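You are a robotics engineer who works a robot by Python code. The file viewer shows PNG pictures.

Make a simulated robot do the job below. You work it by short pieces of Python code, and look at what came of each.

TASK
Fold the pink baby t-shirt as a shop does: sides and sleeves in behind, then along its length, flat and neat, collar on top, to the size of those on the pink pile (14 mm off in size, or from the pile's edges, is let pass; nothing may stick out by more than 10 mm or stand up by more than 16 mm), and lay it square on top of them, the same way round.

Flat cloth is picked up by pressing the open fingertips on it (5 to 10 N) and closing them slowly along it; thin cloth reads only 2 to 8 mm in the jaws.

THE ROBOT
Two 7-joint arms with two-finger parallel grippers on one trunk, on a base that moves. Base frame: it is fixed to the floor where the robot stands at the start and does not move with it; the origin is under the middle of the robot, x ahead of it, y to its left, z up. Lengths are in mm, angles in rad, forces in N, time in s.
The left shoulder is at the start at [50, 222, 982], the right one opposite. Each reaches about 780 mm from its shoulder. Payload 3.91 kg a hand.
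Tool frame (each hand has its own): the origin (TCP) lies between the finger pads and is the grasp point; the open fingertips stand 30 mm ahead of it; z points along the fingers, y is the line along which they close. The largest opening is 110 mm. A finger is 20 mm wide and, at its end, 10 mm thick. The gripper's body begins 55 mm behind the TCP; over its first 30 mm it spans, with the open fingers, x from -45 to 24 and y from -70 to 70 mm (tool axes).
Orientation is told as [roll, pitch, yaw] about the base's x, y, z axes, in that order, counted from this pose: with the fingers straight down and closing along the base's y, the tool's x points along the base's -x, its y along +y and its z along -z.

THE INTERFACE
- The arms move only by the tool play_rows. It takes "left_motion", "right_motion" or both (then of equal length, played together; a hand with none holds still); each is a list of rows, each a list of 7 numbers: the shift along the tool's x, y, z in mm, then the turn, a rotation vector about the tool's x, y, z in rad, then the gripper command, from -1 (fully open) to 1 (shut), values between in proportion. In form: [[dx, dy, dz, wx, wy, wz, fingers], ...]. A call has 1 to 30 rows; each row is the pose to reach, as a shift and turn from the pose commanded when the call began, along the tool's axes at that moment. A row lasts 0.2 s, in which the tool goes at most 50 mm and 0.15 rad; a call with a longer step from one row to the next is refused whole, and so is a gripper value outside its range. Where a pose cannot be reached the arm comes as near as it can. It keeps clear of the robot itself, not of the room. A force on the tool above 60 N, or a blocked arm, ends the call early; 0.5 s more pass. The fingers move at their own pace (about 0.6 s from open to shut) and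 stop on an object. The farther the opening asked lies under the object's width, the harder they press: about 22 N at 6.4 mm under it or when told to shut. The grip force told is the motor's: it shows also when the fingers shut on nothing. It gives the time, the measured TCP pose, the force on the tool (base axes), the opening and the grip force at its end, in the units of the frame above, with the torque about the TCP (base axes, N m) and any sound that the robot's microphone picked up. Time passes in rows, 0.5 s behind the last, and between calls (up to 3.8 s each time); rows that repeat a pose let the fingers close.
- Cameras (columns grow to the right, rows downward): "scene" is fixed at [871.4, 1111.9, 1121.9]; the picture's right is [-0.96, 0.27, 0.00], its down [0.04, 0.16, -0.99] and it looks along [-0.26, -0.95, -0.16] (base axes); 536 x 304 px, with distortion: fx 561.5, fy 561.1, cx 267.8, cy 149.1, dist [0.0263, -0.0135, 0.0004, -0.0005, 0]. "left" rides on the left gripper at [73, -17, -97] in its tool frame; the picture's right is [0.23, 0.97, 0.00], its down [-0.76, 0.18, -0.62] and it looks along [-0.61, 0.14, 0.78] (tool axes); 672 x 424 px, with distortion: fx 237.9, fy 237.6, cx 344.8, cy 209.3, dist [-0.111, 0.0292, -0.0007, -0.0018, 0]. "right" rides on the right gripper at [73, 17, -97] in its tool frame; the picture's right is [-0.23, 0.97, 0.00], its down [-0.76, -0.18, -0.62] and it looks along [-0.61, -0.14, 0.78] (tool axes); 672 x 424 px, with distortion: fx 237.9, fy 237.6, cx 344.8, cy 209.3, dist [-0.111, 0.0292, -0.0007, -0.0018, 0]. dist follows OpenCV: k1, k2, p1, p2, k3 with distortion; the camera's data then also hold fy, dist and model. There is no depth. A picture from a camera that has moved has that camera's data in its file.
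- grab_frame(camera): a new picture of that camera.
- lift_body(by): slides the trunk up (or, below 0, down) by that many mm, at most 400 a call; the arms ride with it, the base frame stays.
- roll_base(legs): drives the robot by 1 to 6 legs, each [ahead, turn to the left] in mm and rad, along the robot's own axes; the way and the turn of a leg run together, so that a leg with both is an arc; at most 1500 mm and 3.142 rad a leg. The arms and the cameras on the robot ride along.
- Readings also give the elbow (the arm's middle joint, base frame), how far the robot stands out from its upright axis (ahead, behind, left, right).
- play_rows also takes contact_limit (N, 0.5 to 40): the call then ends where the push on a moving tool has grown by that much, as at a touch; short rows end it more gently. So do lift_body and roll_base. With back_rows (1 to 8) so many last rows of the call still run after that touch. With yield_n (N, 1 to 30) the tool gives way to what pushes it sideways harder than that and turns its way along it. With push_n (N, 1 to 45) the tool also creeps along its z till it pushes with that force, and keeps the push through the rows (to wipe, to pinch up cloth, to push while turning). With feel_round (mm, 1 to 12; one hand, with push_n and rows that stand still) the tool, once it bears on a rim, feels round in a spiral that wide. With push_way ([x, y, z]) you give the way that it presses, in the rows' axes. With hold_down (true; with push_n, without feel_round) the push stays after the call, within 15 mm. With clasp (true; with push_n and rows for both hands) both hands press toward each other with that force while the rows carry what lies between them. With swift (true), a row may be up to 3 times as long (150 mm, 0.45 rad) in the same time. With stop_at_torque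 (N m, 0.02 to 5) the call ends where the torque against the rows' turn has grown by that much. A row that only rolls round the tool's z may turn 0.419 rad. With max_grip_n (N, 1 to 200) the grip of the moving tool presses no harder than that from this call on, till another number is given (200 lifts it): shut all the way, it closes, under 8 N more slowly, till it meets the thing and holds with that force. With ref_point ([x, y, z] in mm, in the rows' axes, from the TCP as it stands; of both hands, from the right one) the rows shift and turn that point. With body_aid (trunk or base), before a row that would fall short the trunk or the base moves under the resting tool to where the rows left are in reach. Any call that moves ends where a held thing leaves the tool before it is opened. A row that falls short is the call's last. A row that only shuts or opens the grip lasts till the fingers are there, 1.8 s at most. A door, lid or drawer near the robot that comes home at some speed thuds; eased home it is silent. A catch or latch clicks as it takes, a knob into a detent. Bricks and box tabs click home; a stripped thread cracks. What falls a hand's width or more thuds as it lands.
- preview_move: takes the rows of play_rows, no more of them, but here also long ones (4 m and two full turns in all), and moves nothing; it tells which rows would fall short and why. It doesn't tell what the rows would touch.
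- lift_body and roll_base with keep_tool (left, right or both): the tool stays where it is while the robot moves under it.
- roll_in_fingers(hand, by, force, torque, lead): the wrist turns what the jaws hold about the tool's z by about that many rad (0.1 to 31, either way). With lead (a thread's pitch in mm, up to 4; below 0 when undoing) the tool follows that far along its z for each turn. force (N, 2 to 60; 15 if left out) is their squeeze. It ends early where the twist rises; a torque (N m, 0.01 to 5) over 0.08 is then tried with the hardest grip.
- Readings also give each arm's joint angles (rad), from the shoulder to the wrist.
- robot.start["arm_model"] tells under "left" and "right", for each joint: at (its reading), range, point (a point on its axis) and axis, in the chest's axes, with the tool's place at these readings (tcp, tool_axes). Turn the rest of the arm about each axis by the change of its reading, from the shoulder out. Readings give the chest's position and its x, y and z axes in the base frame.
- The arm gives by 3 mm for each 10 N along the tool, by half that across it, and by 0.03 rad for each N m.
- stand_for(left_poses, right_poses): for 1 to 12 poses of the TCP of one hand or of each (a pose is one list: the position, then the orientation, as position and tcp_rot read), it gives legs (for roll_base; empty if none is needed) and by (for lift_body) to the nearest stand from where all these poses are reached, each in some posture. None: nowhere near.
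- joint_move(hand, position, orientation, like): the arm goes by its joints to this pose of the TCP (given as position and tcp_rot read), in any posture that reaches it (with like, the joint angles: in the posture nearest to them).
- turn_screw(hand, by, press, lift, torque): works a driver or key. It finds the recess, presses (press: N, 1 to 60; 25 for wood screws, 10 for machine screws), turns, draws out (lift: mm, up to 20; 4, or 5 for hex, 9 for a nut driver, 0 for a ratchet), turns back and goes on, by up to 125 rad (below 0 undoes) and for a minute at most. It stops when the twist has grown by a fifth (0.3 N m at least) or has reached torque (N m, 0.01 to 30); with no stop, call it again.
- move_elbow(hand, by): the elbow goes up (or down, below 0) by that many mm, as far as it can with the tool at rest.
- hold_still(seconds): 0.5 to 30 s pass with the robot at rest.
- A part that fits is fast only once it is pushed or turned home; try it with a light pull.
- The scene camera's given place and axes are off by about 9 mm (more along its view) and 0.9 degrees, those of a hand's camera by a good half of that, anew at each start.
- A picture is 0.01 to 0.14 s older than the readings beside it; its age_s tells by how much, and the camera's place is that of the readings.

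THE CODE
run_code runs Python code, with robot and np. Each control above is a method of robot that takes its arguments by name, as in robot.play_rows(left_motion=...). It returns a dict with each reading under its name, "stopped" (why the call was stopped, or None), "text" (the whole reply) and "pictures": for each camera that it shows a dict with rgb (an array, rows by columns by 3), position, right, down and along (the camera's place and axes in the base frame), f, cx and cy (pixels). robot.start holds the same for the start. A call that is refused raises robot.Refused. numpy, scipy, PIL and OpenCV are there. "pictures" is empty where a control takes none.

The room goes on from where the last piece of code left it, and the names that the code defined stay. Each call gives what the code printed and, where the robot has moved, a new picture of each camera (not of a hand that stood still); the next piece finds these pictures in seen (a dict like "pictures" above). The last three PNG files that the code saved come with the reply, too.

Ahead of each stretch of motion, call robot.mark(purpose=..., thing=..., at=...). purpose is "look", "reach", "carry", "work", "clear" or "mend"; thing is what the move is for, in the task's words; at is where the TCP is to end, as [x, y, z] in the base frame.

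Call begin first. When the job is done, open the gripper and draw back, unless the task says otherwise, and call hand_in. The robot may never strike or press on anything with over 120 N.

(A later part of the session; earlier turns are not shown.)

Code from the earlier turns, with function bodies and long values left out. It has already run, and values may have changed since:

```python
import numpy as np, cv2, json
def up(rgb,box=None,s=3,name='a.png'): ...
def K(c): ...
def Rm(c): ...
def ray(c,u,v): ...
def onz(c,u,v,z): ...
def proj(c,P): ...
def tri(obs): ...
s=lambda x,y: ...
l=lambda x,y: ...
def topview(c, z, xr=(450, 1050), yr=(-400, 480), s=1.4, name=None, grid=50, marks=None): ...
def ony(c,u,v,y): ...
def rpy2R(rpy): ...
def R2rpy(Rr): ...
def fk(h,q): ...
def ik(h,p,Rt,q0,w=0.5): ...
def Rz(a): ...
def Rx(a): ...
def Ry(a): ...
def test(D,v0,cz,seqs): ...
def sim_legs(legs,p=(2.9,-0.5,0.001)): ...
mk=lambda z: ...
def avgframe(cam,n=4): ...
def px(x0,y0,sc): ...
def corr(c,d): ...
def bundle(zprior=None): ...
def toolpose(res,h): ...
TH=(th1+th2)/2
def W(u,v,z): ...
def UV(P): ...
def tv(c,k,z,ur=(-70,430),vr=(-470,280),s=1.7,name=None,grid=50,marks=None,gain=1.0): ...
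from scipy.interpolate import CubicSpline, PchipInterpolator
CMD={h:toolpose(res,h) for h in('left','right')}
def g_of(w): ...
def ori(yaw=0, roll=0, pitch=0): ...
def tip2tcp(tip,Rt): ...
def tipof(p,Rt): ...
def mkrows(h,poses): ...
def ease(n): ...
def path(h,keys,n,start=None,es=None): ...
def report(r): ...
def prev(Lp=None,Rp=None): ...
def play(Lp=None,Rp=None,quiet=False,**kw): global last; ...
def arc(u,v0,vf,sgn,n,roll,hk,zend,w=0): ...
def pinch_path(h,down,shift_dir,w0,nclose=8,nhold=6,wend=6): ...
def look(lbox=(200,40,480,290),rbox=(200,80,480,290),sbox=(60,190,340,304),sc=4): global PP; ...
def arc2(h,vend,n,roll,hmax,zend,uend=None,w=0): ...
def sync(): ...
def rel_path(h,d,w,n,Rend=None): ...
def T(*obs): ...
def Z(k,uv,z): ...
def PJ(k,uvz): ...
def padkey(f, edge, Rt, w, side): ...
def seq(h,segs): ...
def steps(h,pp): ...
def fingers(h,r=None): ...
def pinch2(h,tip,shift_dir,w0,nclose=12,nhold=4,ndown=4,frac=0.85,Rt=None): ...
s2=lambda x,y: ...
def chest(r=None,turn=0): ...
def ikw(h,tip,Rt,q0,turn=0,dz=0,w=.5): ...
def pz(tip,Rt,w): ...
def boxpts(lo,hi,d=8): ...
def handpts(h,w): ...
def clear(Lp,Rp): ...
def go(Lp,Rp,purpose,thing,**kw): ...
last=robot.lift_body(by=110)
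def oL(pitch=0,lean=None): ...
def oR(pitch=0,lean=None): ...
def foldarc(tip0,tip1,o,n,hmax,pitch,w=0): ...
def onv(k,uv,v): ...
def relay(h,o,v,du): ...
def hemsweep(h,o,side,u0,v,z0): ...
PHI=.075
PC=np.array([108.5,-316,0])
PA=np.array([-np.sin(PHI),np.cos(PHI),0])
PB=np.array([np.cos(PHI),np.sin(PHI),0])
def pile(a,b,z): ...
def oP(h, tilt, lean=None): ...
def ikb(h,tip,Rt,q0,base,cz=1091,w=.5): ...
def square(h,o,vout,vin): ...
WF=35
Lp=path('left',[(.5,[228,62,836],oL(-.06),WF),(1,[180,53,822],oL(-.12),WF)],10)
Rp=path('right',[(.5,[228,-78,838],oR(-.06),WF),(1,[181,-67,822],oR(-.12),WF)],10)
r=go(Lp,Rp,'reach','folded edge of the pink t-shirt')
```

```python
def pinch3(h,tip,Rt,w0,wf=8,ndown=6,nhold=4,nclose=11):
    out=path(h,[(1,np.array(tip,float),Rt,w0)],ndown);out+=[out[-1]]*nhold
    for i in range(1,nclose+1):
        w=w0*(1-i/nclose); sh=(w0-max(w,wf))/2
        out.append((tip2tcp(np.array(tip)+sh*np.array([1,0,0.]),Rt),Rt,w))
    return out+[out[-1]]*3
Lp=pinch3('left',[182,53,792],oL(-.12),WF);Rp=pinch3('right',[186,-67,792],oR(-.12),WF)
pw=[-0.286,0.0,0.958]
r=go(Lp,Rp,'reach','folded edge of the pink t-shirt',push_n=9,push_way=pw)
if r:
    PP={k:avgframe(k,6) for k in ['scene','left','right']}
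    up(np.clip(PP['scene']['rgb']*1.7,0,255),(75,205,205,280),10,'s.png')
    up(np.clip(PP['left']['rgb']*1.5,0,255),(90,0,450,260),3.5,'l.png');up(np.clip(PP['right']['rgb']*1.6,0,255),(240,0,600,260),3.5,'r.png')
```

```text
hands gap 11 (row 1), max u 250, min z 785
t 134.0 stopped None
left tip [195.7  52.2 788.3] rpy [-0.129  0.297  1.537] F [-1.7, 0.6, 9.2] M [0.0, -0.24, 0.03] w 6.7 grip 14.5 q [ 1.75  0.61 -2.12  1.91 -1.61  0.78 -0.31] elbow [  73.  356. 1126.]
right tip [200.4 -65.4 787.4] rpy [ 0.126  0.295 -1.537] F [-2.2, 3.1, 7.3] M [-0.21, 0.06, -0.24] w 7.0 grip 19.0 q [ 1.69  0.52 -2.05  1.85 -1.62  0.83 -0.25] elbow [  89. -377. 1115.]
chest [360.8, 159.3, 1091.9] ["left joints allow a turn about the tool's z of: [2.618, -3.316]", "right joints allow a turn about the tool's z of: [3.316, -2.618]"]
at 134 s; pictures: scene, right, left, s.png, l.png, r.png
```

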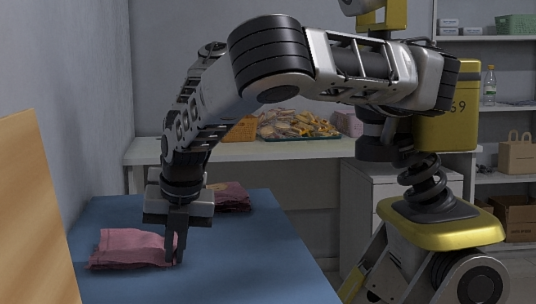

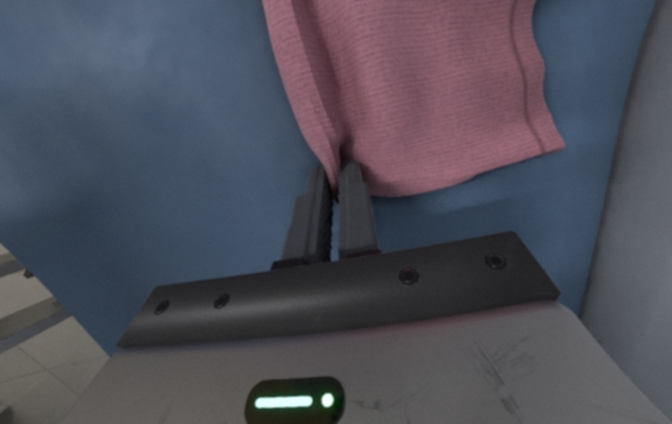

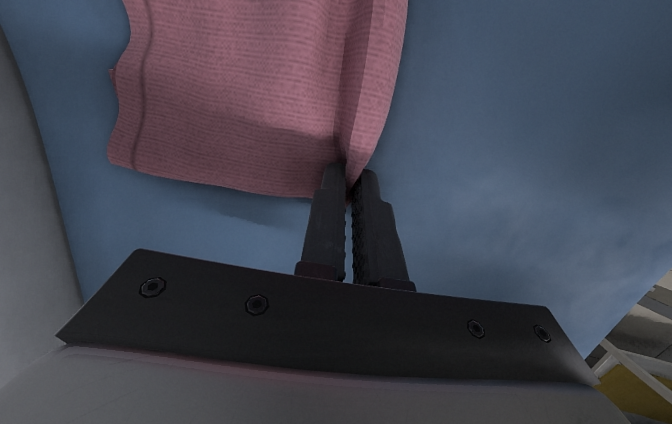

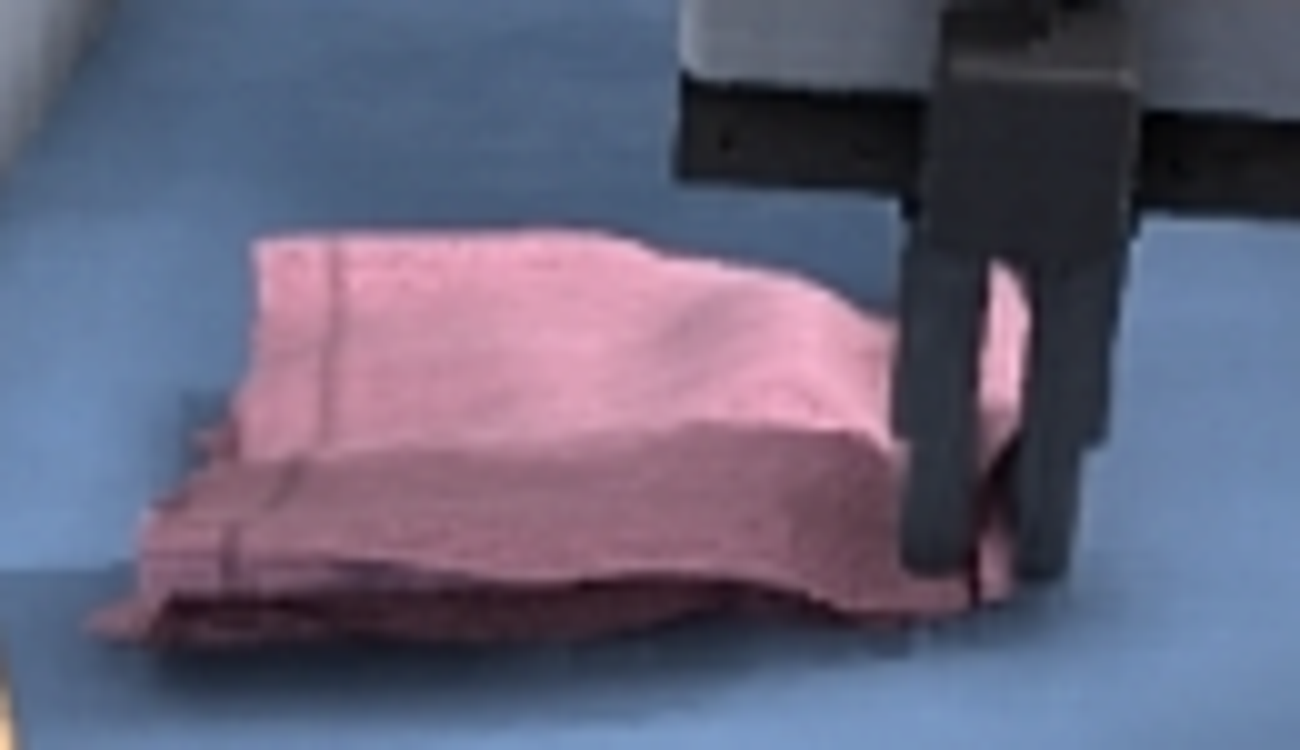

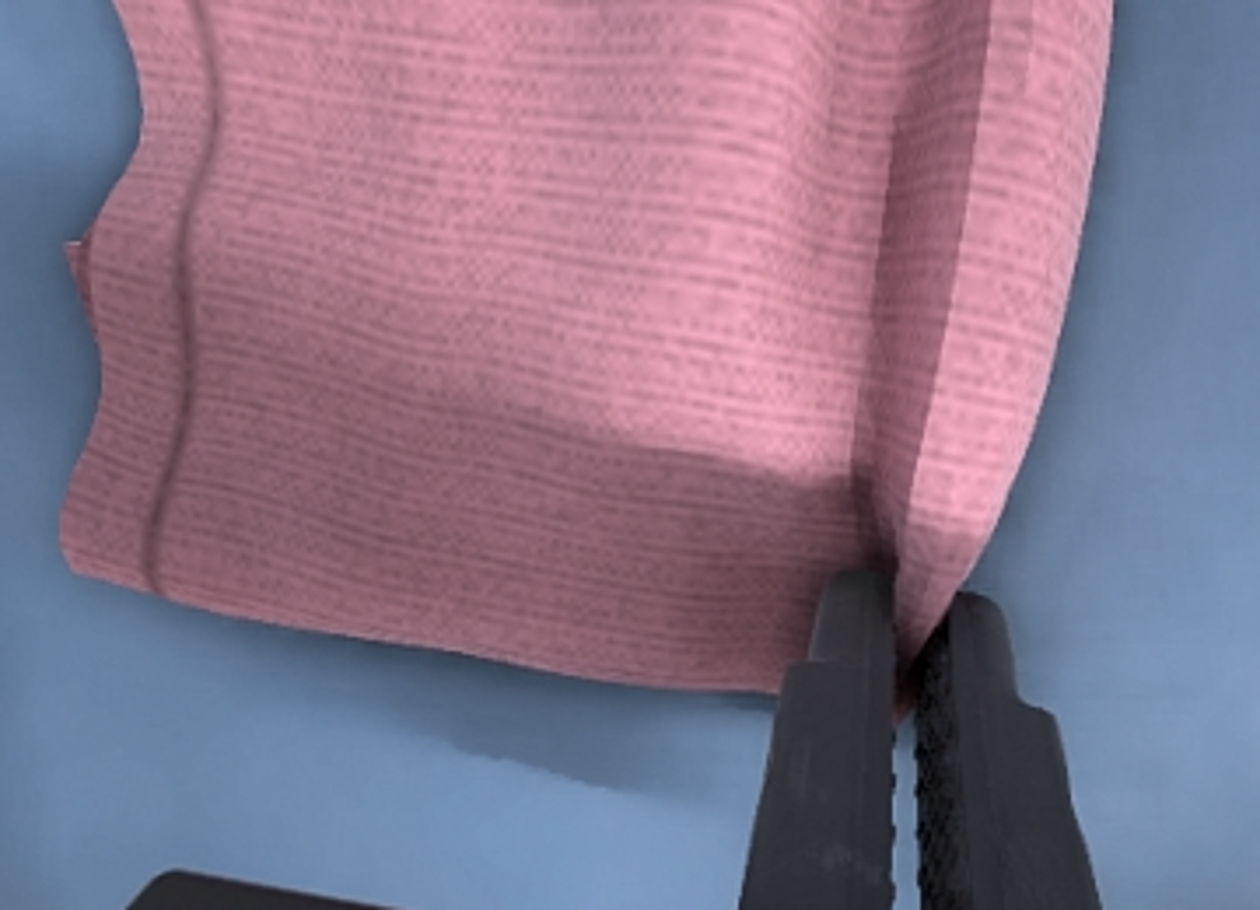

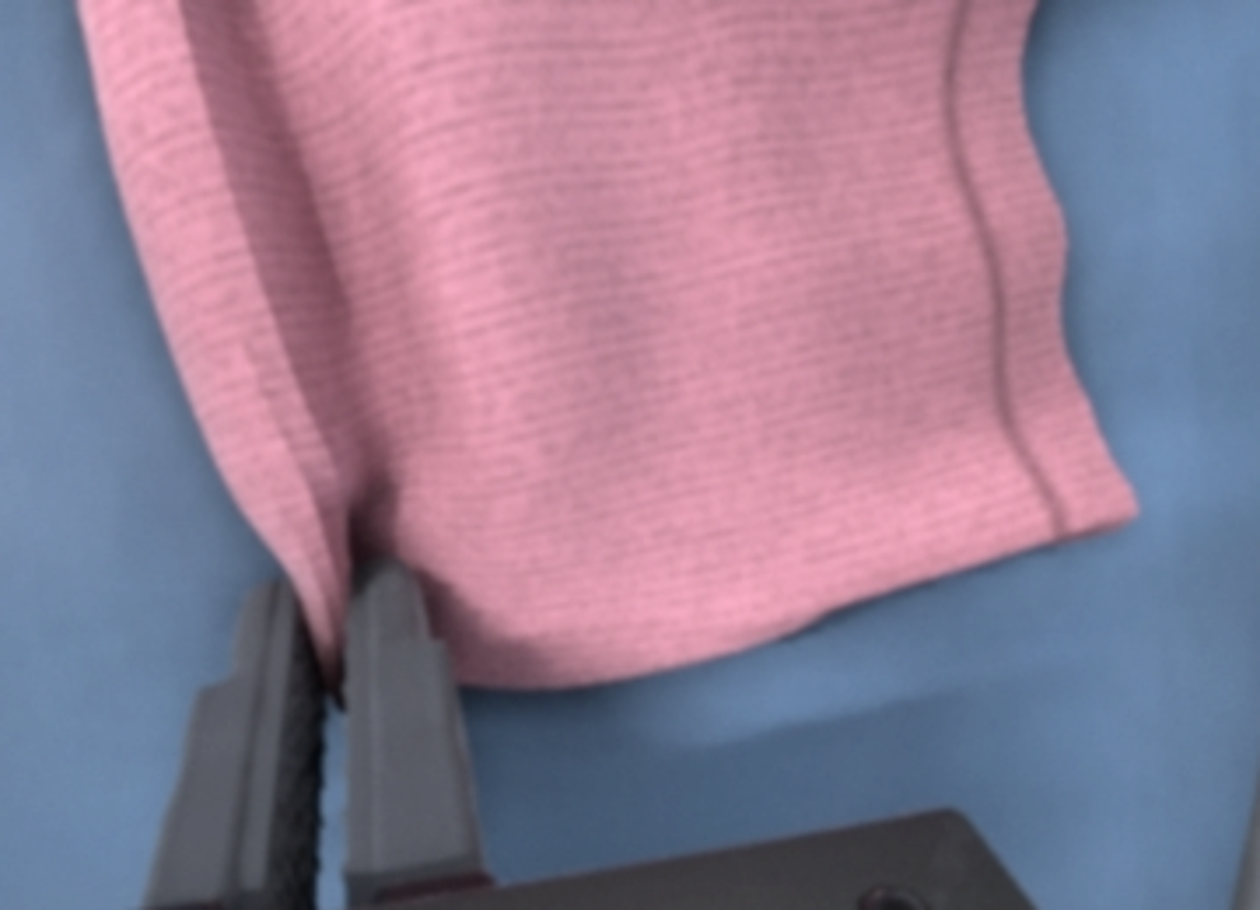

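```python
HALF=58.6
def pair(c,yaw,tilt,lean,ang,w=0,skew=2.5):
    # c: middle of the grip line; yaw of the pair; ang: way the packet leaves (0 = +u of the pair, pi/2 = down, pi = back)
    Y=Rz(yaw);d=np.array([np.cos(ang),0,-np.sin(ang)]);out=[]
    for sg,o in((1,oL),(-1,oR)):
        tip=np.array(c,float)+Y@(np.array([0,sg*HALF,0])-sg*skew*d);Rt=Y@o(tilt,lean)
        out.append((tip2tcp(tip,Rt),Rt,w))
    return out
def pairpath(keys,n,es=None):
    f=[k[0] for k in keys];V=np.array([np.r_[k[1],k[2:]] for k in keys],float)
    Vs=PchipInterpolator(f,V)(np.clip(ease(n) if es is None else es,0,1))
    ps=[pair(v[:3],*v[3:]) for v in Vs];return [p[0] for p in ps],[p[1] for p in ps]
c0=(tipof(*CMD['left'])+tipof(*CMD['right']))/2;print(c0)
keys=[(0,c0,0,-.125,.295,0),(.2,[212,-6.6,860],0,-.1,.3,.5),(.42,[228,-7,935],0,-.03,.31,1.2),(.62,[208,-25,996],-.15,.06,.32,1.57),(1,[108,-135,1012],-.85,.22,.33,1.57)]
Lp,Rp=pairpath(keys,30)
print(steps('left',Lp),steps('right',Rp))
r=go(Lp,Rp,'carry','folded pink t-shirt')
if r:
    sync();PP={k:avgframe(k,4) for k in ['scene','left','right']}
    up(np.clip(PP['scene']['rgb']*1.7,0,255),(120,60,320,260),5,'s.png')
```

```text
[198.05487336  -6.60387895 787.83764027]
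(np.float64(19.1), np.float64(0.077)) (np.float64(19.9), np.float64(0.077))
hands gap 10 (row 1), max u 307, min z 784
t 140.6 stopped None
left tip [ 152.6  -97.4 1009.8] rpy [0.239 0.321 0.791] F [-1.3, -0.9, -2.3] M [0.05, -0.12, 0.05] w 6.2 grip 14.2 q [ 1.91 -0.03 -1.66  1.12 -0.84  1.74 -1.2 ] elbow [ 102.  168. 1189.]
right tip [  66.  -174.1 1006.5] rpy [-0.23   0.312 -2.499] F [-0.9, 1.9, -0.3] M [-0.24, 0.03, -0.05] w 6.7 grip 18.0 q [ 2.29  1.18 -1.82  2.4  -1.05  1.28  0.52] elbow [ -75. -514. 1174.]
chest [361.9, 159.1, 1091.9] ["left joints allow a turn about the tool's z of: [1.92, -4.712]", "right joints allow a turn about the tool's z of: [2.618, -3.491]"]
at 142 s; pictures: scene, right, left, s.png
```

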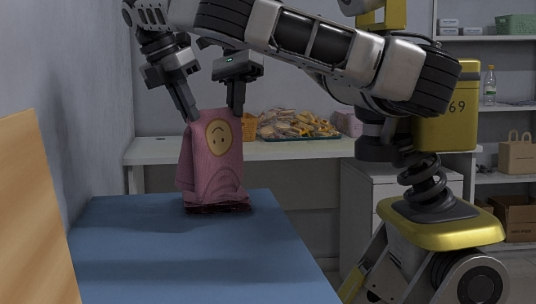

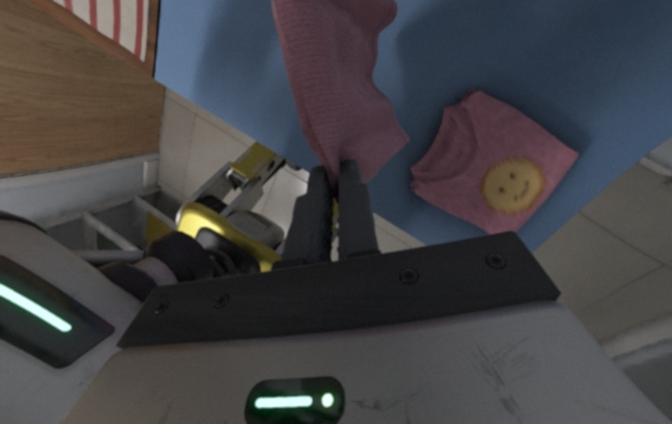

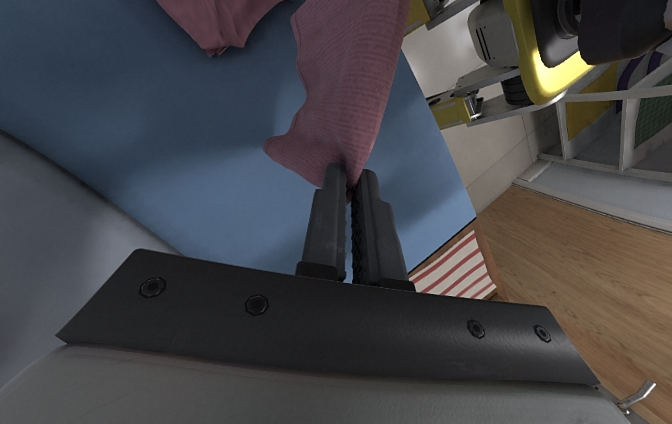

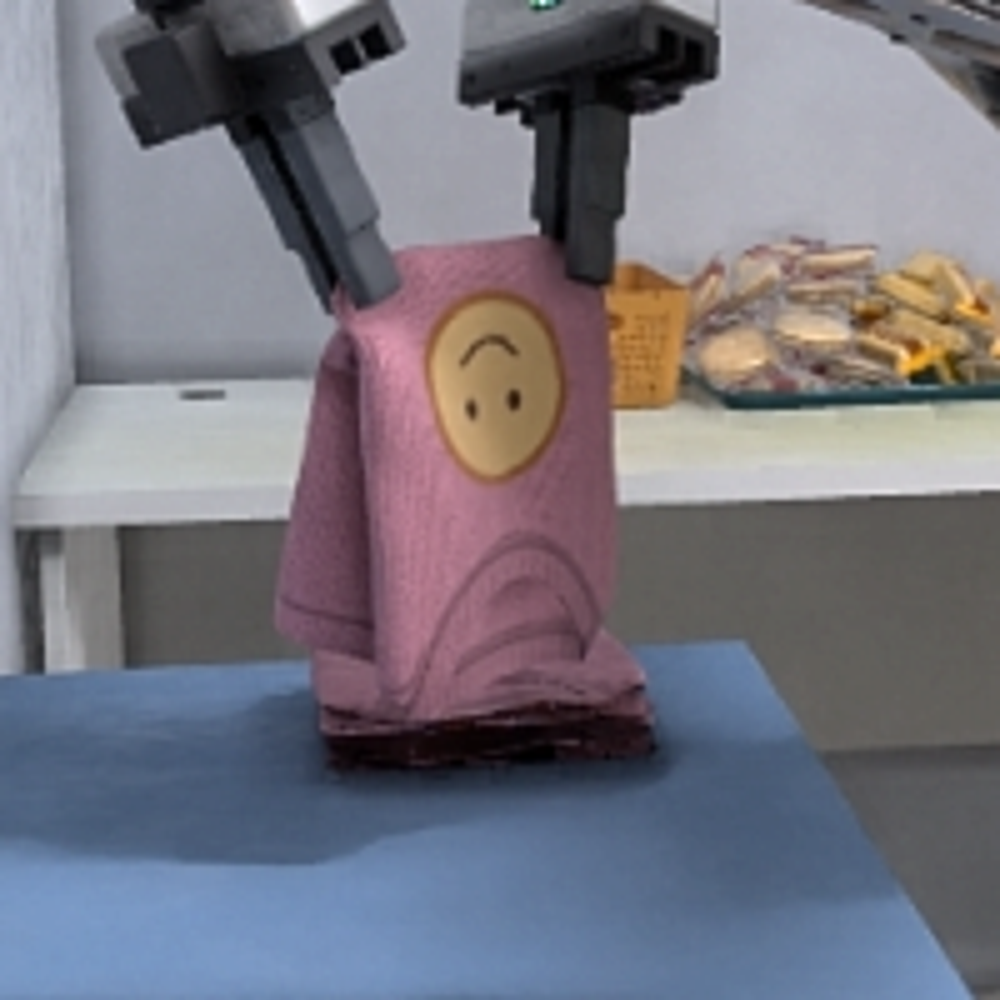

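```python
P5=dict(PP)
def rel(P,yaw,c): return (Rz(-yaw)@(np.array(P)-c)).round(0)
c1=(tipof(*CMD['left'])+tipof(*CMD['right']))/2
s1=px(120,60,5)
hl,e=T(('left',(264,147)),('scene',s1(283,635)));print('hem L',hl,e,rel(hl,-.85,c1))
for z in(860,870,880): print(z,rel(Z('right',(409,139),z),-.85,c1),rel(Z('right',(375,82),z),-.85,c1),rel(Z('left',(305,92),z),-.85,c1))
for v in(-80,-100,-120,-140): print('collar L',rel(onv('scene',s1(400,722),v),-.85,c1),'collar R',rel(onv('scene',s1(590,672),v-50),-.85,c1))
tv(PP['right'],'right',808,ur=(0,220),vr=(-430,-200),s=4.5,grid=20,name='r.png',gain=1.9)
up(np.clip(PP['right']['rgb']*1.8,0,255),(250,0,600,250),3.5,'l.png')
```

```text
hem L [ 190.8 -128.6  871.3] [[0.1, -0.1], [-0.1, -0.0]] [  48.   66. -137.]
860 [  40.  -59. -148.] [  13.    8. -148.] [  14.    2. -148.]
870 [  40.  -58. -138.] [  15.    6. -138.] [  16.    3. -138.]
880 [  40.  -57. -128.] [  16.    5. -128.] [  17.    4. -128.]
collar L [ -17.   65. -163.] collar R [ -32.  -28. -159.]
collar L [  -3.   51. -168.] collar R [ -18.  -42. -164.]
collar L [  12.   38. -173.] collar R [  -4.  -57. -169.]
collar L [  27.   24. -178.] collar R [  10.  -71. -174.]
at 142 s; pictures: r.png, l.png
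```

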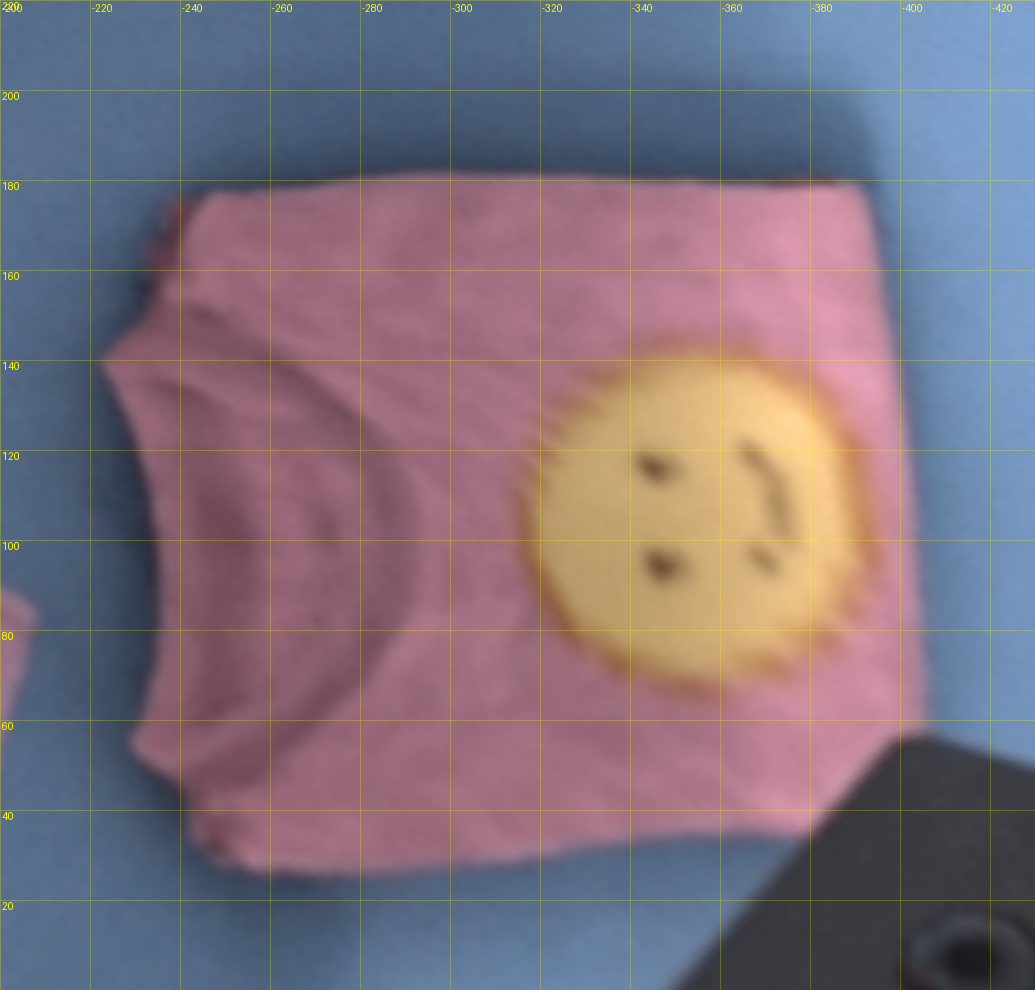

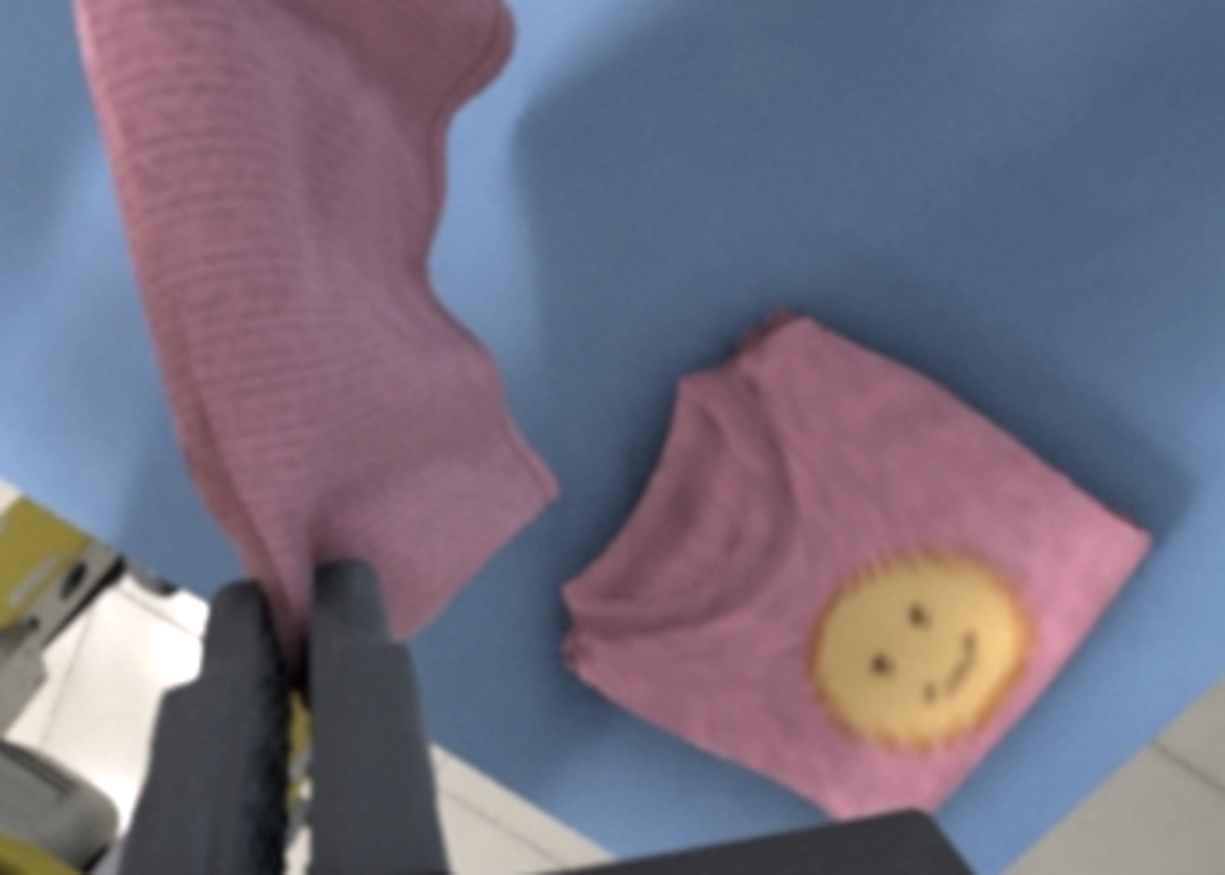

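```python
PC=np.array([107.,-315,0])
def basepath(legs,p):
    x,y,h=p;out=[]
    for d,t in legs:
        for i in range(4):
            h+=t/8;x+=d/4*np.cos(h);y+=d/4*np.sin(h);h+=t/8;out.append((x,y,h))
    return out
b0_=UV(list(last['chest position'][:2])+[0]);start=(b0_[0],b0_[1],last['robot x, y, heading'][2]-TH);print(start)
legs=[[-75,-.45],[0,-.55],[110,-.15]]
qs={h:last[h+'_joint angles'] for h in CMD}
for bs in basepath(legs,start):
    s_=''
    for h in CMD:
        qs[h],e,el=ikb(h,tipof(*CMD[h]),CMD[h][1],qs[h],bs);s_+=' %s %.1f %s %s'%(h[0],e,qs[h].round(1),el.round(0))
    hip=max(bs[0]+x*np.cos(bs[2])-y*np.sin(bs[2]) for x,y in[(30,170),(100,170),(-290,170)])
    print(np.round(bs,2),'hip u %.0f'%hip,s_)
end=bs
for a_,z,tl in[(150,985,.55),(100,965,.6),(30,925,.6),(-72,828,.6),(-105,832,.55)]:
    s_=''
    for h,sg in(('left',1),('right',-1)):
        qs[h],e,el=ikb(h,pile(a_,59*sg,z),oP(h,tl,.31),qs[h],end);s_+=' %s %.1f %s %s'%(h[0],e,qs[h].round(2),el.round(0))
    print(a_,s_)
```

```text
(np.float64(-228.1239161378113), np.float64(-24.622899744232498), np.float64(0.001252437070766152))
[-246.85  -23.59   -0.11] hip u -129  l 0.0 [ 1.9  0.1 -1.7  1.2 -0.8  1.7 -1.2] [ 109.  172. 1188.] r 0.0 [ 2.2  1.  -1.8  2.2 -1.   1.2  0.4] [-102. -503. 1194.]
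[-265.33  -20.47   -0.22] hip u -130  l 0.0 [ 1.9  0.2 -1.7  1.2 -0.9  1.7 -1.1] [ 115.  174. 1187.] r 0.0 [ 2.1  0.8 -1.8  2.1 -1.   1.2  0.3] [-127. -487. 1204.]
[-283.35  -15.28   -0.34] hip u -133  l 0.0 [ 1.9  0.4 -1.7  1.3 -0.9  1.7 -1.1] [ 120.  177. 1186.] r 0.0 [ 2.1  0.6 -1.8  1.9 -1.   1.2  0.2] [-152. -466. 1207.]
[-300.68   -8.11   -0.45] hip u -137  l 0.0 [ 1.9  0.5 -1.7  1.3 -0.9  1.7 -1.1] [ 124.  178. 1183.] r 0.0 [ 2.   0.5 -1.7  1.7 -1.   1.2  0.1] [-176. -442. 1205.]
[-300.68   -8.11   -0.59] hip u -123  l 0.0 [ 2.   0.7 -1.8  1.5 -0.9  1.7 -1. ] [ 147.  186. 1178.] r 0.0 [ 2.   0.3 -1.7  1.6 -1.   1.3 -0. ] [-192. -421. 1204.]
[-300.68   -8.11   -0.72] hip u -113  l 0.0 [ 2.   1.  -1.8  1.6 -0.9  1.7 -0.9] [ 165.  190. 1168.] r 0.0 [ 1.9  0.1 -1.7  1.4 -0.9  1.3 -0.1] [-207. -397. 1199.]
[-300.68   -8.11   -0.86] hip u -107  l 0.0 [ 2.1  1.2 -1.8  1.8 -0.9  1.8 -0.9] [ 179.  189. 1148.] r 0.0 [ 1.9 -0.1 -1.6  1.2 -0.9  1.3 -0.2] [-221. -369. 1194.]
[-300.68   -8.11   -1.  ] hip u -104  l 0.0 [ 2.1  1.4 -1.8  1.9 -1.   1.9 -0.8] [ 188.  183. 1120.] r 0.0 [ 1.9 -0.3 -1.6  1.1 -0.9  1.4 -0.3] [-232. -337. 1187.]
[-286.23  -31.51   -1.04] hip u -89  l 0.0 [ 2.2  1.6 -1.7  2.  -1.   1.9 -0.7] [ 195.  176. 1099.] r 0.0 [ 1.9 -0.3 -1.6  1.1 -0.9  1.4 -0.3] [-226. -355. 1192.]
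[-272.66  -55.43   -1.07] hip u -76  l 0.0 [ 2.1  1.7 -1.6  2.1 -0.9  2.  -0.7] [ 198.  167. 1080.] r 0.0 [ 2.  -0.3 -1.6  1.2 -0.9  1.3 -0.2] [-220. -371. 1197.]
[-260.    -79.85   -1.11] hip u -63  l 0.0 [ 1.8  1.9 -1.3  2.2 -0.9  2.  -0.7] [ 188.  167. 1083.] r 1.3 [ 2.  -0.4 -1.6  1.3 -0.8  1.3 -0.2] [-216. -384. 1211.]
[-248.27 -104.72   -1.15] hip u -52  l 0.0 [ 1.7  2.1 -1.1  2.2 -0.8  2.  -0.8] [ 170.  166. 1089.] r 10.2 [ 2.1 -0.4 -1.6  1.4 -0.8  1.2 -0.2] [-219. -403. 1225.]
150  l 0.0 [-0.1   2.16  0.01  2.06 -0.72  1.74 -1.43] [ 216.    9. 1253.] r 0.0 [ 2.14 -0.21 -1.73  1.7  -0.62  0.73  0.4 ] [-257. -431. 1242.]
100  l 0.0 [-0.45  2.3   0.19  1.9  -0.65  1.65 -1.47] [ 218.  -65. 1264.] r 0.0 [ 2.   -0.12 -1.78  1.64 -0.63  0.8   0.26] [-270. -464. 1208.]
30  l 0.0 [-0.77  2.46  0.34  1.65 -0.58  1.58 -1.54] [ 214. -147. 1247.] r 0.0 [ 1.86 -0.05 -1.85  1.52 -0.66  0.89  0.07] [-282. -488. 1169.]
-72  l 39.9 [-1.12  2.54  0.54  1.39 -0.64  1.42 -1.54] [ 217. -206. 1184.] r 0.0 [ 1.59 -0.05 -1.93  1.15 -0.7   1.04 -0.27] [-279. -498. 1089.]
-105  l 51.5 [-1.12  2.54  0.59  1.35 -0.65  1.38 -1.54] [ 217. -206. 1185.] r 0.0 [ 1.6  -0.06 -1.93  1.05 -0.71  1.1  -0.32] [-277. -497. 1092.]
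at 142 s; pictures: none, as the robot has not moved
```

```python
for legs in([[-105,-.4],[0,-.45],[135,0]],[[-110,-.45],[0,-.4],[145,.05]]):
    qs={h:last[h+'_joint angles'] for h in CMD}
    for i,bs in enumerate(basepath(legs,start)):
        s_=''
        for h in CMD:
            qs[h],e,el=ikb(h,tipof(*CMD[h]),CMD[h][1],qs[h],bs);s_+=' %s %.1f %s %s'%(h[0],e,qs[h].round(2),el.round(0))
        hip=max(bs[0]+x*np.cos(bs[2])-y*np.sin(bs[2]) for x,y in[(30,170),(100,170),(-290,170)])
        if i%2: print(np.round(bs,2),'hip u %.0f'%hip,s_)
    end=bs
    for a_,z,tl in[(150,985,.55),(100,965,.6),(30,925,.6),(-72,828,.55),(-72,828,.45),(-105,840,.35),(-80,826,0),(60,826,0)]:
        s_=''
        for h,sg in(('left',1),('right',-1)):
            qs[h],e,el=ikb(h,pile(a_,59*sg,z),oP(h,tl,.31),qs[h],end);s_+=' %s %.1f %s %s'%(h[0],e,qs[h].round(2),el.round(0))
        print(a_,s_)
```

```text
[-280.3   -19.45   -0.2 ] hip u -149  l 0.0 [ 1.9   0.17 -1.71  1.1  -0.86  1.76 -1.22] [  95.  164. 1184.] r 0.0 [ 2.12  0.82 -1.79  2.04 -1.03  1.21  0.28] [-131. -484. 1202.]
[-330.41   -4.02   -0.4 ] hip u -172  l 0.0 [ 1.9   0.37 -1.75  1.06 -0.89  1.79 -1.24] [  86.  158. 1179.] r 0.0 [ 1.99  0.46 -1.74  1.63 -0.98  1.25  0.02] [-183. -432. 1201.]
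[-330.41   -4.02   -0.62] hip u -150  l 0.0 [ 1.97  0.76 -1.79  1.39 -0.91  1.75 -1.1 ] [ 125.  177. 1175.] r 0.0 [ 1.94  0.15 -1.68  1.36 -0.94  1.31 -0.13] [-208. -395. 1196.]
[-330.41   -4.02   -0.85] hip u -137  l 0.0 [ 2.06  1.14 -1.81  1.62 -0.95  1.79 -0.97] [ 151.  183. 1153.] r 0.0 [ 1.91 -0.18 -1.63  1.06 -0.92  1.39 -0.31] [-229. -346. 1186.]
[-285.8   -54.68   -0.85] hip u -92  l 0.0 [ 2.12  1.34 -1.78  1.9  -0.93  1.82 -0.85] [ 179.  185. 1133.] r 0.0 [ 1.97 -0.11 -1.61  1.37 -0.92  1.27 -0.09] [-201. -407. 1204.]
[-241.19 -105.33   -0.85] hip u -48  l 0.0 [ 2.18  1.53 -1.73  2.14 -0.88  1.88 -0.75] [ 199.  180. 1106.] r 0.0 [ 2.04 -0.1  -1.59  1.6  -0.92  1.15  0.11] [-164. -454. 1223.]
150  l 0.0 [ 2.03  0.93 -1.92  1.83 -0.86  1.98 -1.2 ] [ 246.   23. 1170.] r 0.0 [ 2.14  0.09 -1.79  1.96 -0.85  0.64  0.75] [-212. -483. 1249.]
100  l 0.0 [ 1.94  0.74 -1.93  1.63 -0.87  1.96 -1.23] [ 244.  -37. 1167.] r 0.0 [ 2.01  0.22 -1.83  1.94 -0.86  0.69  0.58] [-231. -522. 1211.]
30  l 0.0 [ 1.8   0.51 -1.94  1.32 -0.91  1.93 -1.33] [ 229. -109. 1146.] r 0.0 [ 1.87  0.35 -1.88  1.86 -0.87  0.77  0.36] [-255. -551. 1170.]
-72  l 0.0 [ 1.53  0.05 -1.99  0.54 -1.01  1.91 -1.67] [ 154. -221. 1071.] r 0.0 [ 1.64  0.42 -1.95  1.6  -0.92  0.84  0.01] [-269. -568. 1104.]
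-72  l 0.0 [ 1.58  0.18 -1.96  0.78 -1.01  1.78 -1.6 ] [ 180. -195. 1086.] r 0.0 [ 1.72  0.4  -2.01  1.66 -1.01  0.79  0.11] [-263. -564. 1123.]
-105  l 0.0 [ 1.59  0.12 -1.93  0.66 -1.01  1.75 -1.66] [ 167. -209. 1089.] r 0.0 [ 1.78  0.4  -2.03  1.64 -1.05  0.83  0.1 ] [-268. -564. 1140.]
-80  l 0.0 [ 1.64  0.54 -1.87  1.35 -1.13  1.3  -1.52] [ 236. -105. 1103.] r 0.0 [ 1.92  0.22 -2.14  1.85 -1.57  0.77  0.69] [-227. -532. 1181.]
60  l 0.0 [ 1.71  1.01 -1.93  1.91 -1.26  1.26 -1.42] [ 255.   33. 1108.] r 0.0 [ 1.93 -0.09 -2.02  1.97 -1.73  0.86  1.2 ] [-158. -471. 1187.]
[-282.7   -18.53   -0.22] hip u -147  l 0.0 [ 1.9   0.21 -1.71  1.12 -0.86  1.76 -1.21] [  98.  165. 1184.] r 0.0 [ 2.11  0.78 -1.79  2.01 -1.03  1.2   0.26] [-136. -480. 1203.]
[-334.54   -0.41   -0.45] hip u -171  l 0.0 [ 1.91  0.44 -1.76  1.11 -0.9   1.79 -1.22] [  91.  161. 1179.] r 0.0 [ 1.97  0.39 -1.73  1.55 -0.97  1.27 -0.03] [-192. -421. 1199.]
[-334.54   -0.41   -0.65] hip u -152  l 0.0 [ 1.97  0.78 -1.79  1.39 -0.91  1.76 -1.09] [ 124.  177. 1174.] r 0.0 [ 1.93  0.1  -1.68  1.31 -0.94  1.32 -0.17] [-213. -386. 1194.]
[-334.54   -0.41   -0.85] hip u -141  l 0.0 [ 2.05  1.12 -1.81  1.6  -0.96  1.79 -0.99] [ 147.  182. 1154.] r 0.0 [ 1.91 -0.19 -1.63  1.03 -0.92  1.41 -0.33] [-231. -340. 1185.]
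[-285.94  -54.21   -0.82] hip u -93  l 0.0 [ 2.11  1.29 -1.79  1.88 -0.93  1.8  -0.87] [ 177.  187. 1139.] r 0.0 [ 1.97 -0.08 -1.62  1.4  -0.92  1.26 -0.08] [-198. -412. 1205.]
[-236.02 -106.78   -0.8 ] hip u -44  l 0.0 [ 2.17  1.46 -1.75  2.13 -0.87  1.83 -0.76] [ 200.  184. 1118.] r 0.0 [ 2.05 -0.04 -1.6   1.67 -0.93  1.13  0.16] [-154. -464. 1227.]
150  l 0.0 [ 1.99  0.86 -1.87  1.8  -0.86  1.98 -1.2 ] [ 245.   23. 1170.] r 0.0 [ 2.18  0.13 -1.81  2.02 -0.87  0.6   0.8 ] [-203. -489. 1256.]
100  l 0.0 [ 1.9   0.67 -1.89  1.6  -0.87  1.97 -1.23] [ 243.  -36. 1165.] r 0.0 [ 2.04  0.28 -1.85  2.   -0.88  0.65  0.63] [-222. -530. 1218.]
30  l 0.0 [ 1.78  0.43 -1.9   1.28 -0.93  1.94 -1.34] [ 226. -109. 1142.] r 0.0 [ 1.9   0.42 -1.91  1.93 -0.9   0.73  0.4 ] [-248. -561. 1175.]
-72  l 0.0 [ 1.5  -0.07 -1.98  0.39 -1.04  1.95 -1.73] [ 135. -226. 1062.] r 0.0 [ 1.67  0.51 -1.98  1.68 -0.94  0.81  0.04] [-265. -580. 1109.]
-72  l 0.0 [ 1.56  0.08 -1.94  0.69 -1.03  1.8  -1.62] [ 171. -197. 1080.] r 0.0 [ 1.74  0.47 -2.04  1.74 -1.04  0.75  0.15] [-258. -575. 1129.]
-105  l 0.0 [ 1.57  0.01 -1.92  0.55 -1.03  1.78 -1.7 ] [ 155. -212. 1083.] r 0.0 [ 1.81  0.48 -2.06  1.72 -1.08  0.8   0.15] [-263. -574. 1145.]
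-80  l 0.0 [ 1.62  0.46 -1.84  1.3  -1.14  1.31 -1.52] [ 233. -104. 1099.] r 0.0 [ 1.92  0.3  -2.15  1.92 -1.63  0.79  0.75] [-219. -545. 1180.]
60  l 0.0 [ 1.69  0.93 -1.91  1.88 -1.26  1.26 -1.42] [ 255.   33. 1107.] r 0.0 [ 1.91 -0.03 -2.01  2.03 -1.78  0.9   1.27] [-144. -482. 1182.]
at 142 s; pictures: none, as the robot has not moved
```

```python
robot.mark(purpose='carry',thing='folded pink t-shirt',at=CMD['right'][0].round().tolist())
last=robot.roll_base(legs=[[-105,-.42],[0,-.43],[128,-.02]],keep_tool='both');sync();report(last)
print(UV(list(last['chest position'][:2])+[0]),last['robot x, y, heading'][2]-TH)
clear([CMD['left']+(6,)],[CMD['right']+(6,)])
```

```text
t 152.1 stopped None
left tip [ 151.5  -97.2 1010.7] rpy [0.236 0.318 0.792] F [-0.7, 0.7, -1.4] M [-0.18, -0.29, 0.13] w 6.2 grip 14.0 q [ 2.15  1.56 -1.7   2.13 -0.9   1.9  -0.74] elbow [ 196.  177. 1102.]
right tip [  64.4 -173.7 1006.8] rpy [-0.227  0.314 -2.502] F [-1.0, 1.8, -0.8] M [-0.23, -0.23, -0.07] w 6.7 grip 17.7 q [ 2.04 -0.13 -1.6   1.55 -0.91  1.16  0.06] elbow [-176. -444. 1223.]
chest [332.7, 87.2, 1091.5] []
[-248.78708885  -99.42452602    0.        ] -0.8827475629292338
hands gap 18 (row 1), max u 297, min z 1000
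at 153 s; pictures: scene
```

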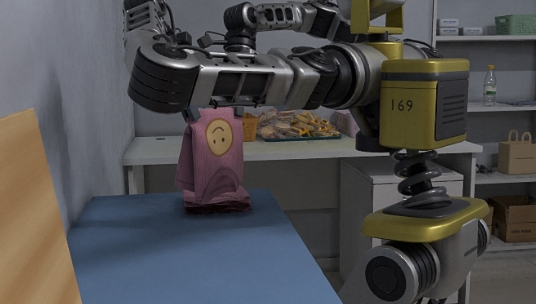

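```python
YP=PHI-np.pi/2
c1=(tipof(*CMD['left'])+tipof(*CMD['right']))/2
keys=[(0,c1,-.85,.22,.33,1.57),(.55,(c1+pile(130,0,985))/2+[0,0,4],-1.25,.38,.315,1.7),(1,pile(130,0,985),YP,.56,.31,1.85)]
Lp,Rp=pairpath(keys,14)
print(steps('left',Lp),steps('right',Rp))
r=go(Lp,Rp,'carry','folded pink t-shirt')
if r:
    PP={k:avgframe(k,4) for k in ['scene','left','right']}
    up(np.clip(PP['scene']['rgb']*1.7,0,255),(140,90,300,240),6,'s.png')
```

```text
(np.float64(11.2), np.float64(0.079)) (np.float64(5.1), np.float64(0.078))
hands gap 15 (row 14), max u 308, min z 972
t 156.5 stopped None
left tip [ 155.3 -182.1  987.2] rpy [0.581 0.262 0.243] F [-2.7, -0.7, -0.1] M [-0.01, -0.29, 0.01] w 6.1 grip 13.7 q [ 2.04  0.89 -1.96  1.74 -0.85  1.98 -1.23] elbow [ 240.    1. 1176.]
right tip [  38.8 -189.5  982.5] rpy [-0.579  0.26   3.048] F [-0.1, 0.6, -0.9] M [0.12, 0.04, -0.06] w 6.6 grip 17.8 q [ 2.04  0.11 -1.75  1.89 -0.9   0.74  0.68] elbow [-228. -495. 1222.]
chest [332.6, 86.9, 1091.4] ["left joints allow a turn about the tool's z of: [1.745, -4.538]", "right joints allow a turn about the tool's z of: [3.665, -3.84]"]
at 157 s; pictures: scene, right, left, s.png
```

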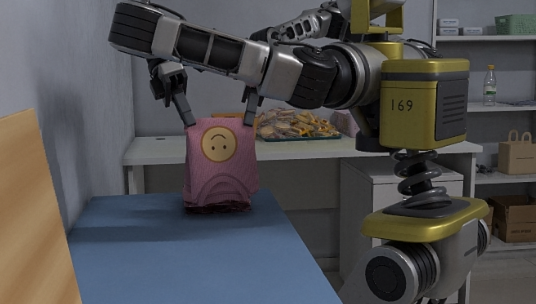

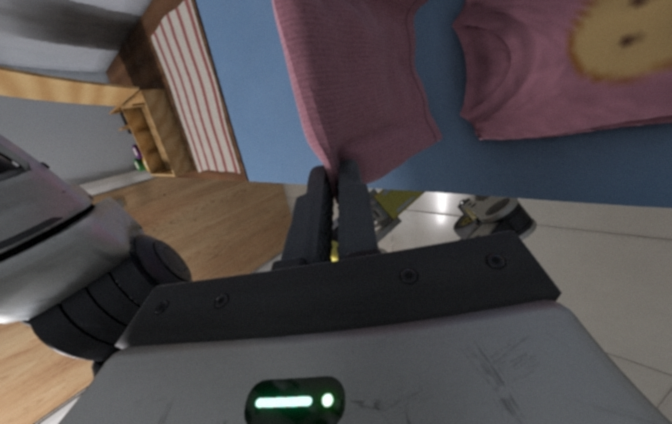

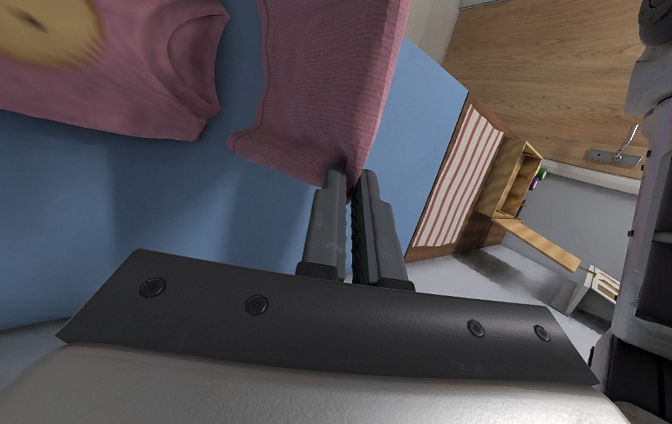

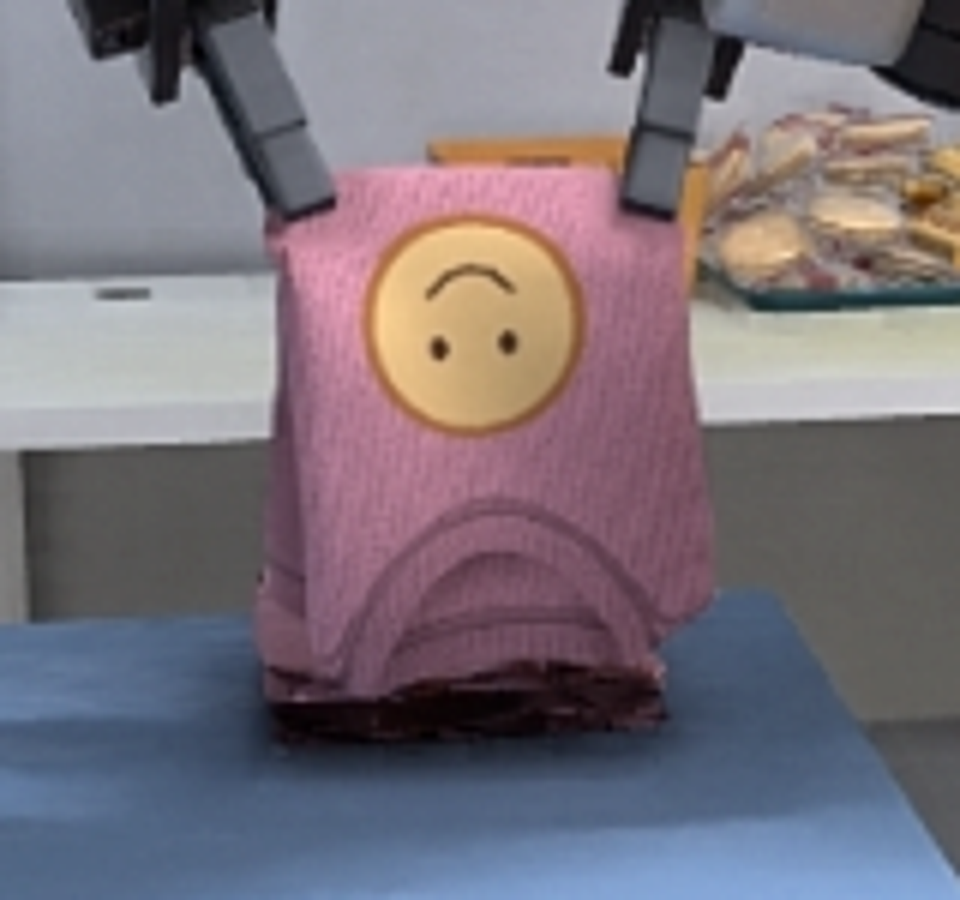

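```python
def AB(P): P=np.array(P,float);return np.array([(P-PC)@PA,(P-PC)@PB,P[2]]).round(1)
s1=px(140,90,6)
hl,e=T(('left',(226.5,143)),('scene',s1(257,592)));print('hem L',AB(hl),e)
for z in(835,845,855): print(z,'hem R',AB(Z('right',(442,135),z)),'hem mid',AB(Z('right',(413,50),z)),AB(Z('left',(268,55),z)))
for v in(-150,-165,-180): print(v,'collar L',AB(onv('scene',s1(365,697),v)),'R',AB(onv('scene',s1(645,668),v-7)),'shoulder L',AB(onv('scene',s1(315,665),v)),'R',AB(onv('scene',s1(715,600),v-8)))
print('fin top',AB(onv('scene',s1(480,167),-196)))
print('pile collar F',AB(Z('left',(219,111),807)),AB(Z('left',(228,18),809)),'N',AB(Z('right',(460,115),809)),AB(Z('right',(452,24),807)))
up(np.clip(PP['left']['rgb']*1.5,0,255),(120,0,440,220),4,'l.png');up(np.clip(PP['right']['rgb']*1.6,0,255),(250,0,570,220),4,'r.png')
```

```text
hem L [ 89.6  74.2 845.4] [[-0.8, 5.7], [2.5, 0.2]]
835 hem R [104.4 -61.  835. ] hem mid [122.7  24.5 835. ] [121.8 -18.6 835. ]
845 hem R [101.8 -59.6 845. ] hem mid [119.5  22.4 845. ] [118.8 -16.7 845. ]
855 hem R [ 99.2 -58.3 855. ] hem mid [116.1  20.4 855. ] [115.7 -15.  855. ]
-150 collar L [161.8  48.8 823.4] R [162.2 -49.5 826.4] shoulder L [160.5  65.4 835.6] R [163.1 -74.9 849.4]
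-165 collar L [146.9  47.4 819.4] R [147.3 -52.1 822.5] shoulder L [145.6  64.2 831.8] R [148.3 -77.9 845.8]
-180 collar L [131.9  46.  815.4] R [132.5 -54.8 818.6] shoulder L [130.6  63.  828. ] R [133.4 -80.9 842.2]
fin top [ 119.5   -2.5 1000.9]
pile collar F [ 87.3  42.7 807. ] [ 88.  -43.4 809. ] N [ 90.2 -45.7 809. ] [ 90.1  41.3 807. ]
at 157 s; pictures: l.png, r.png
```

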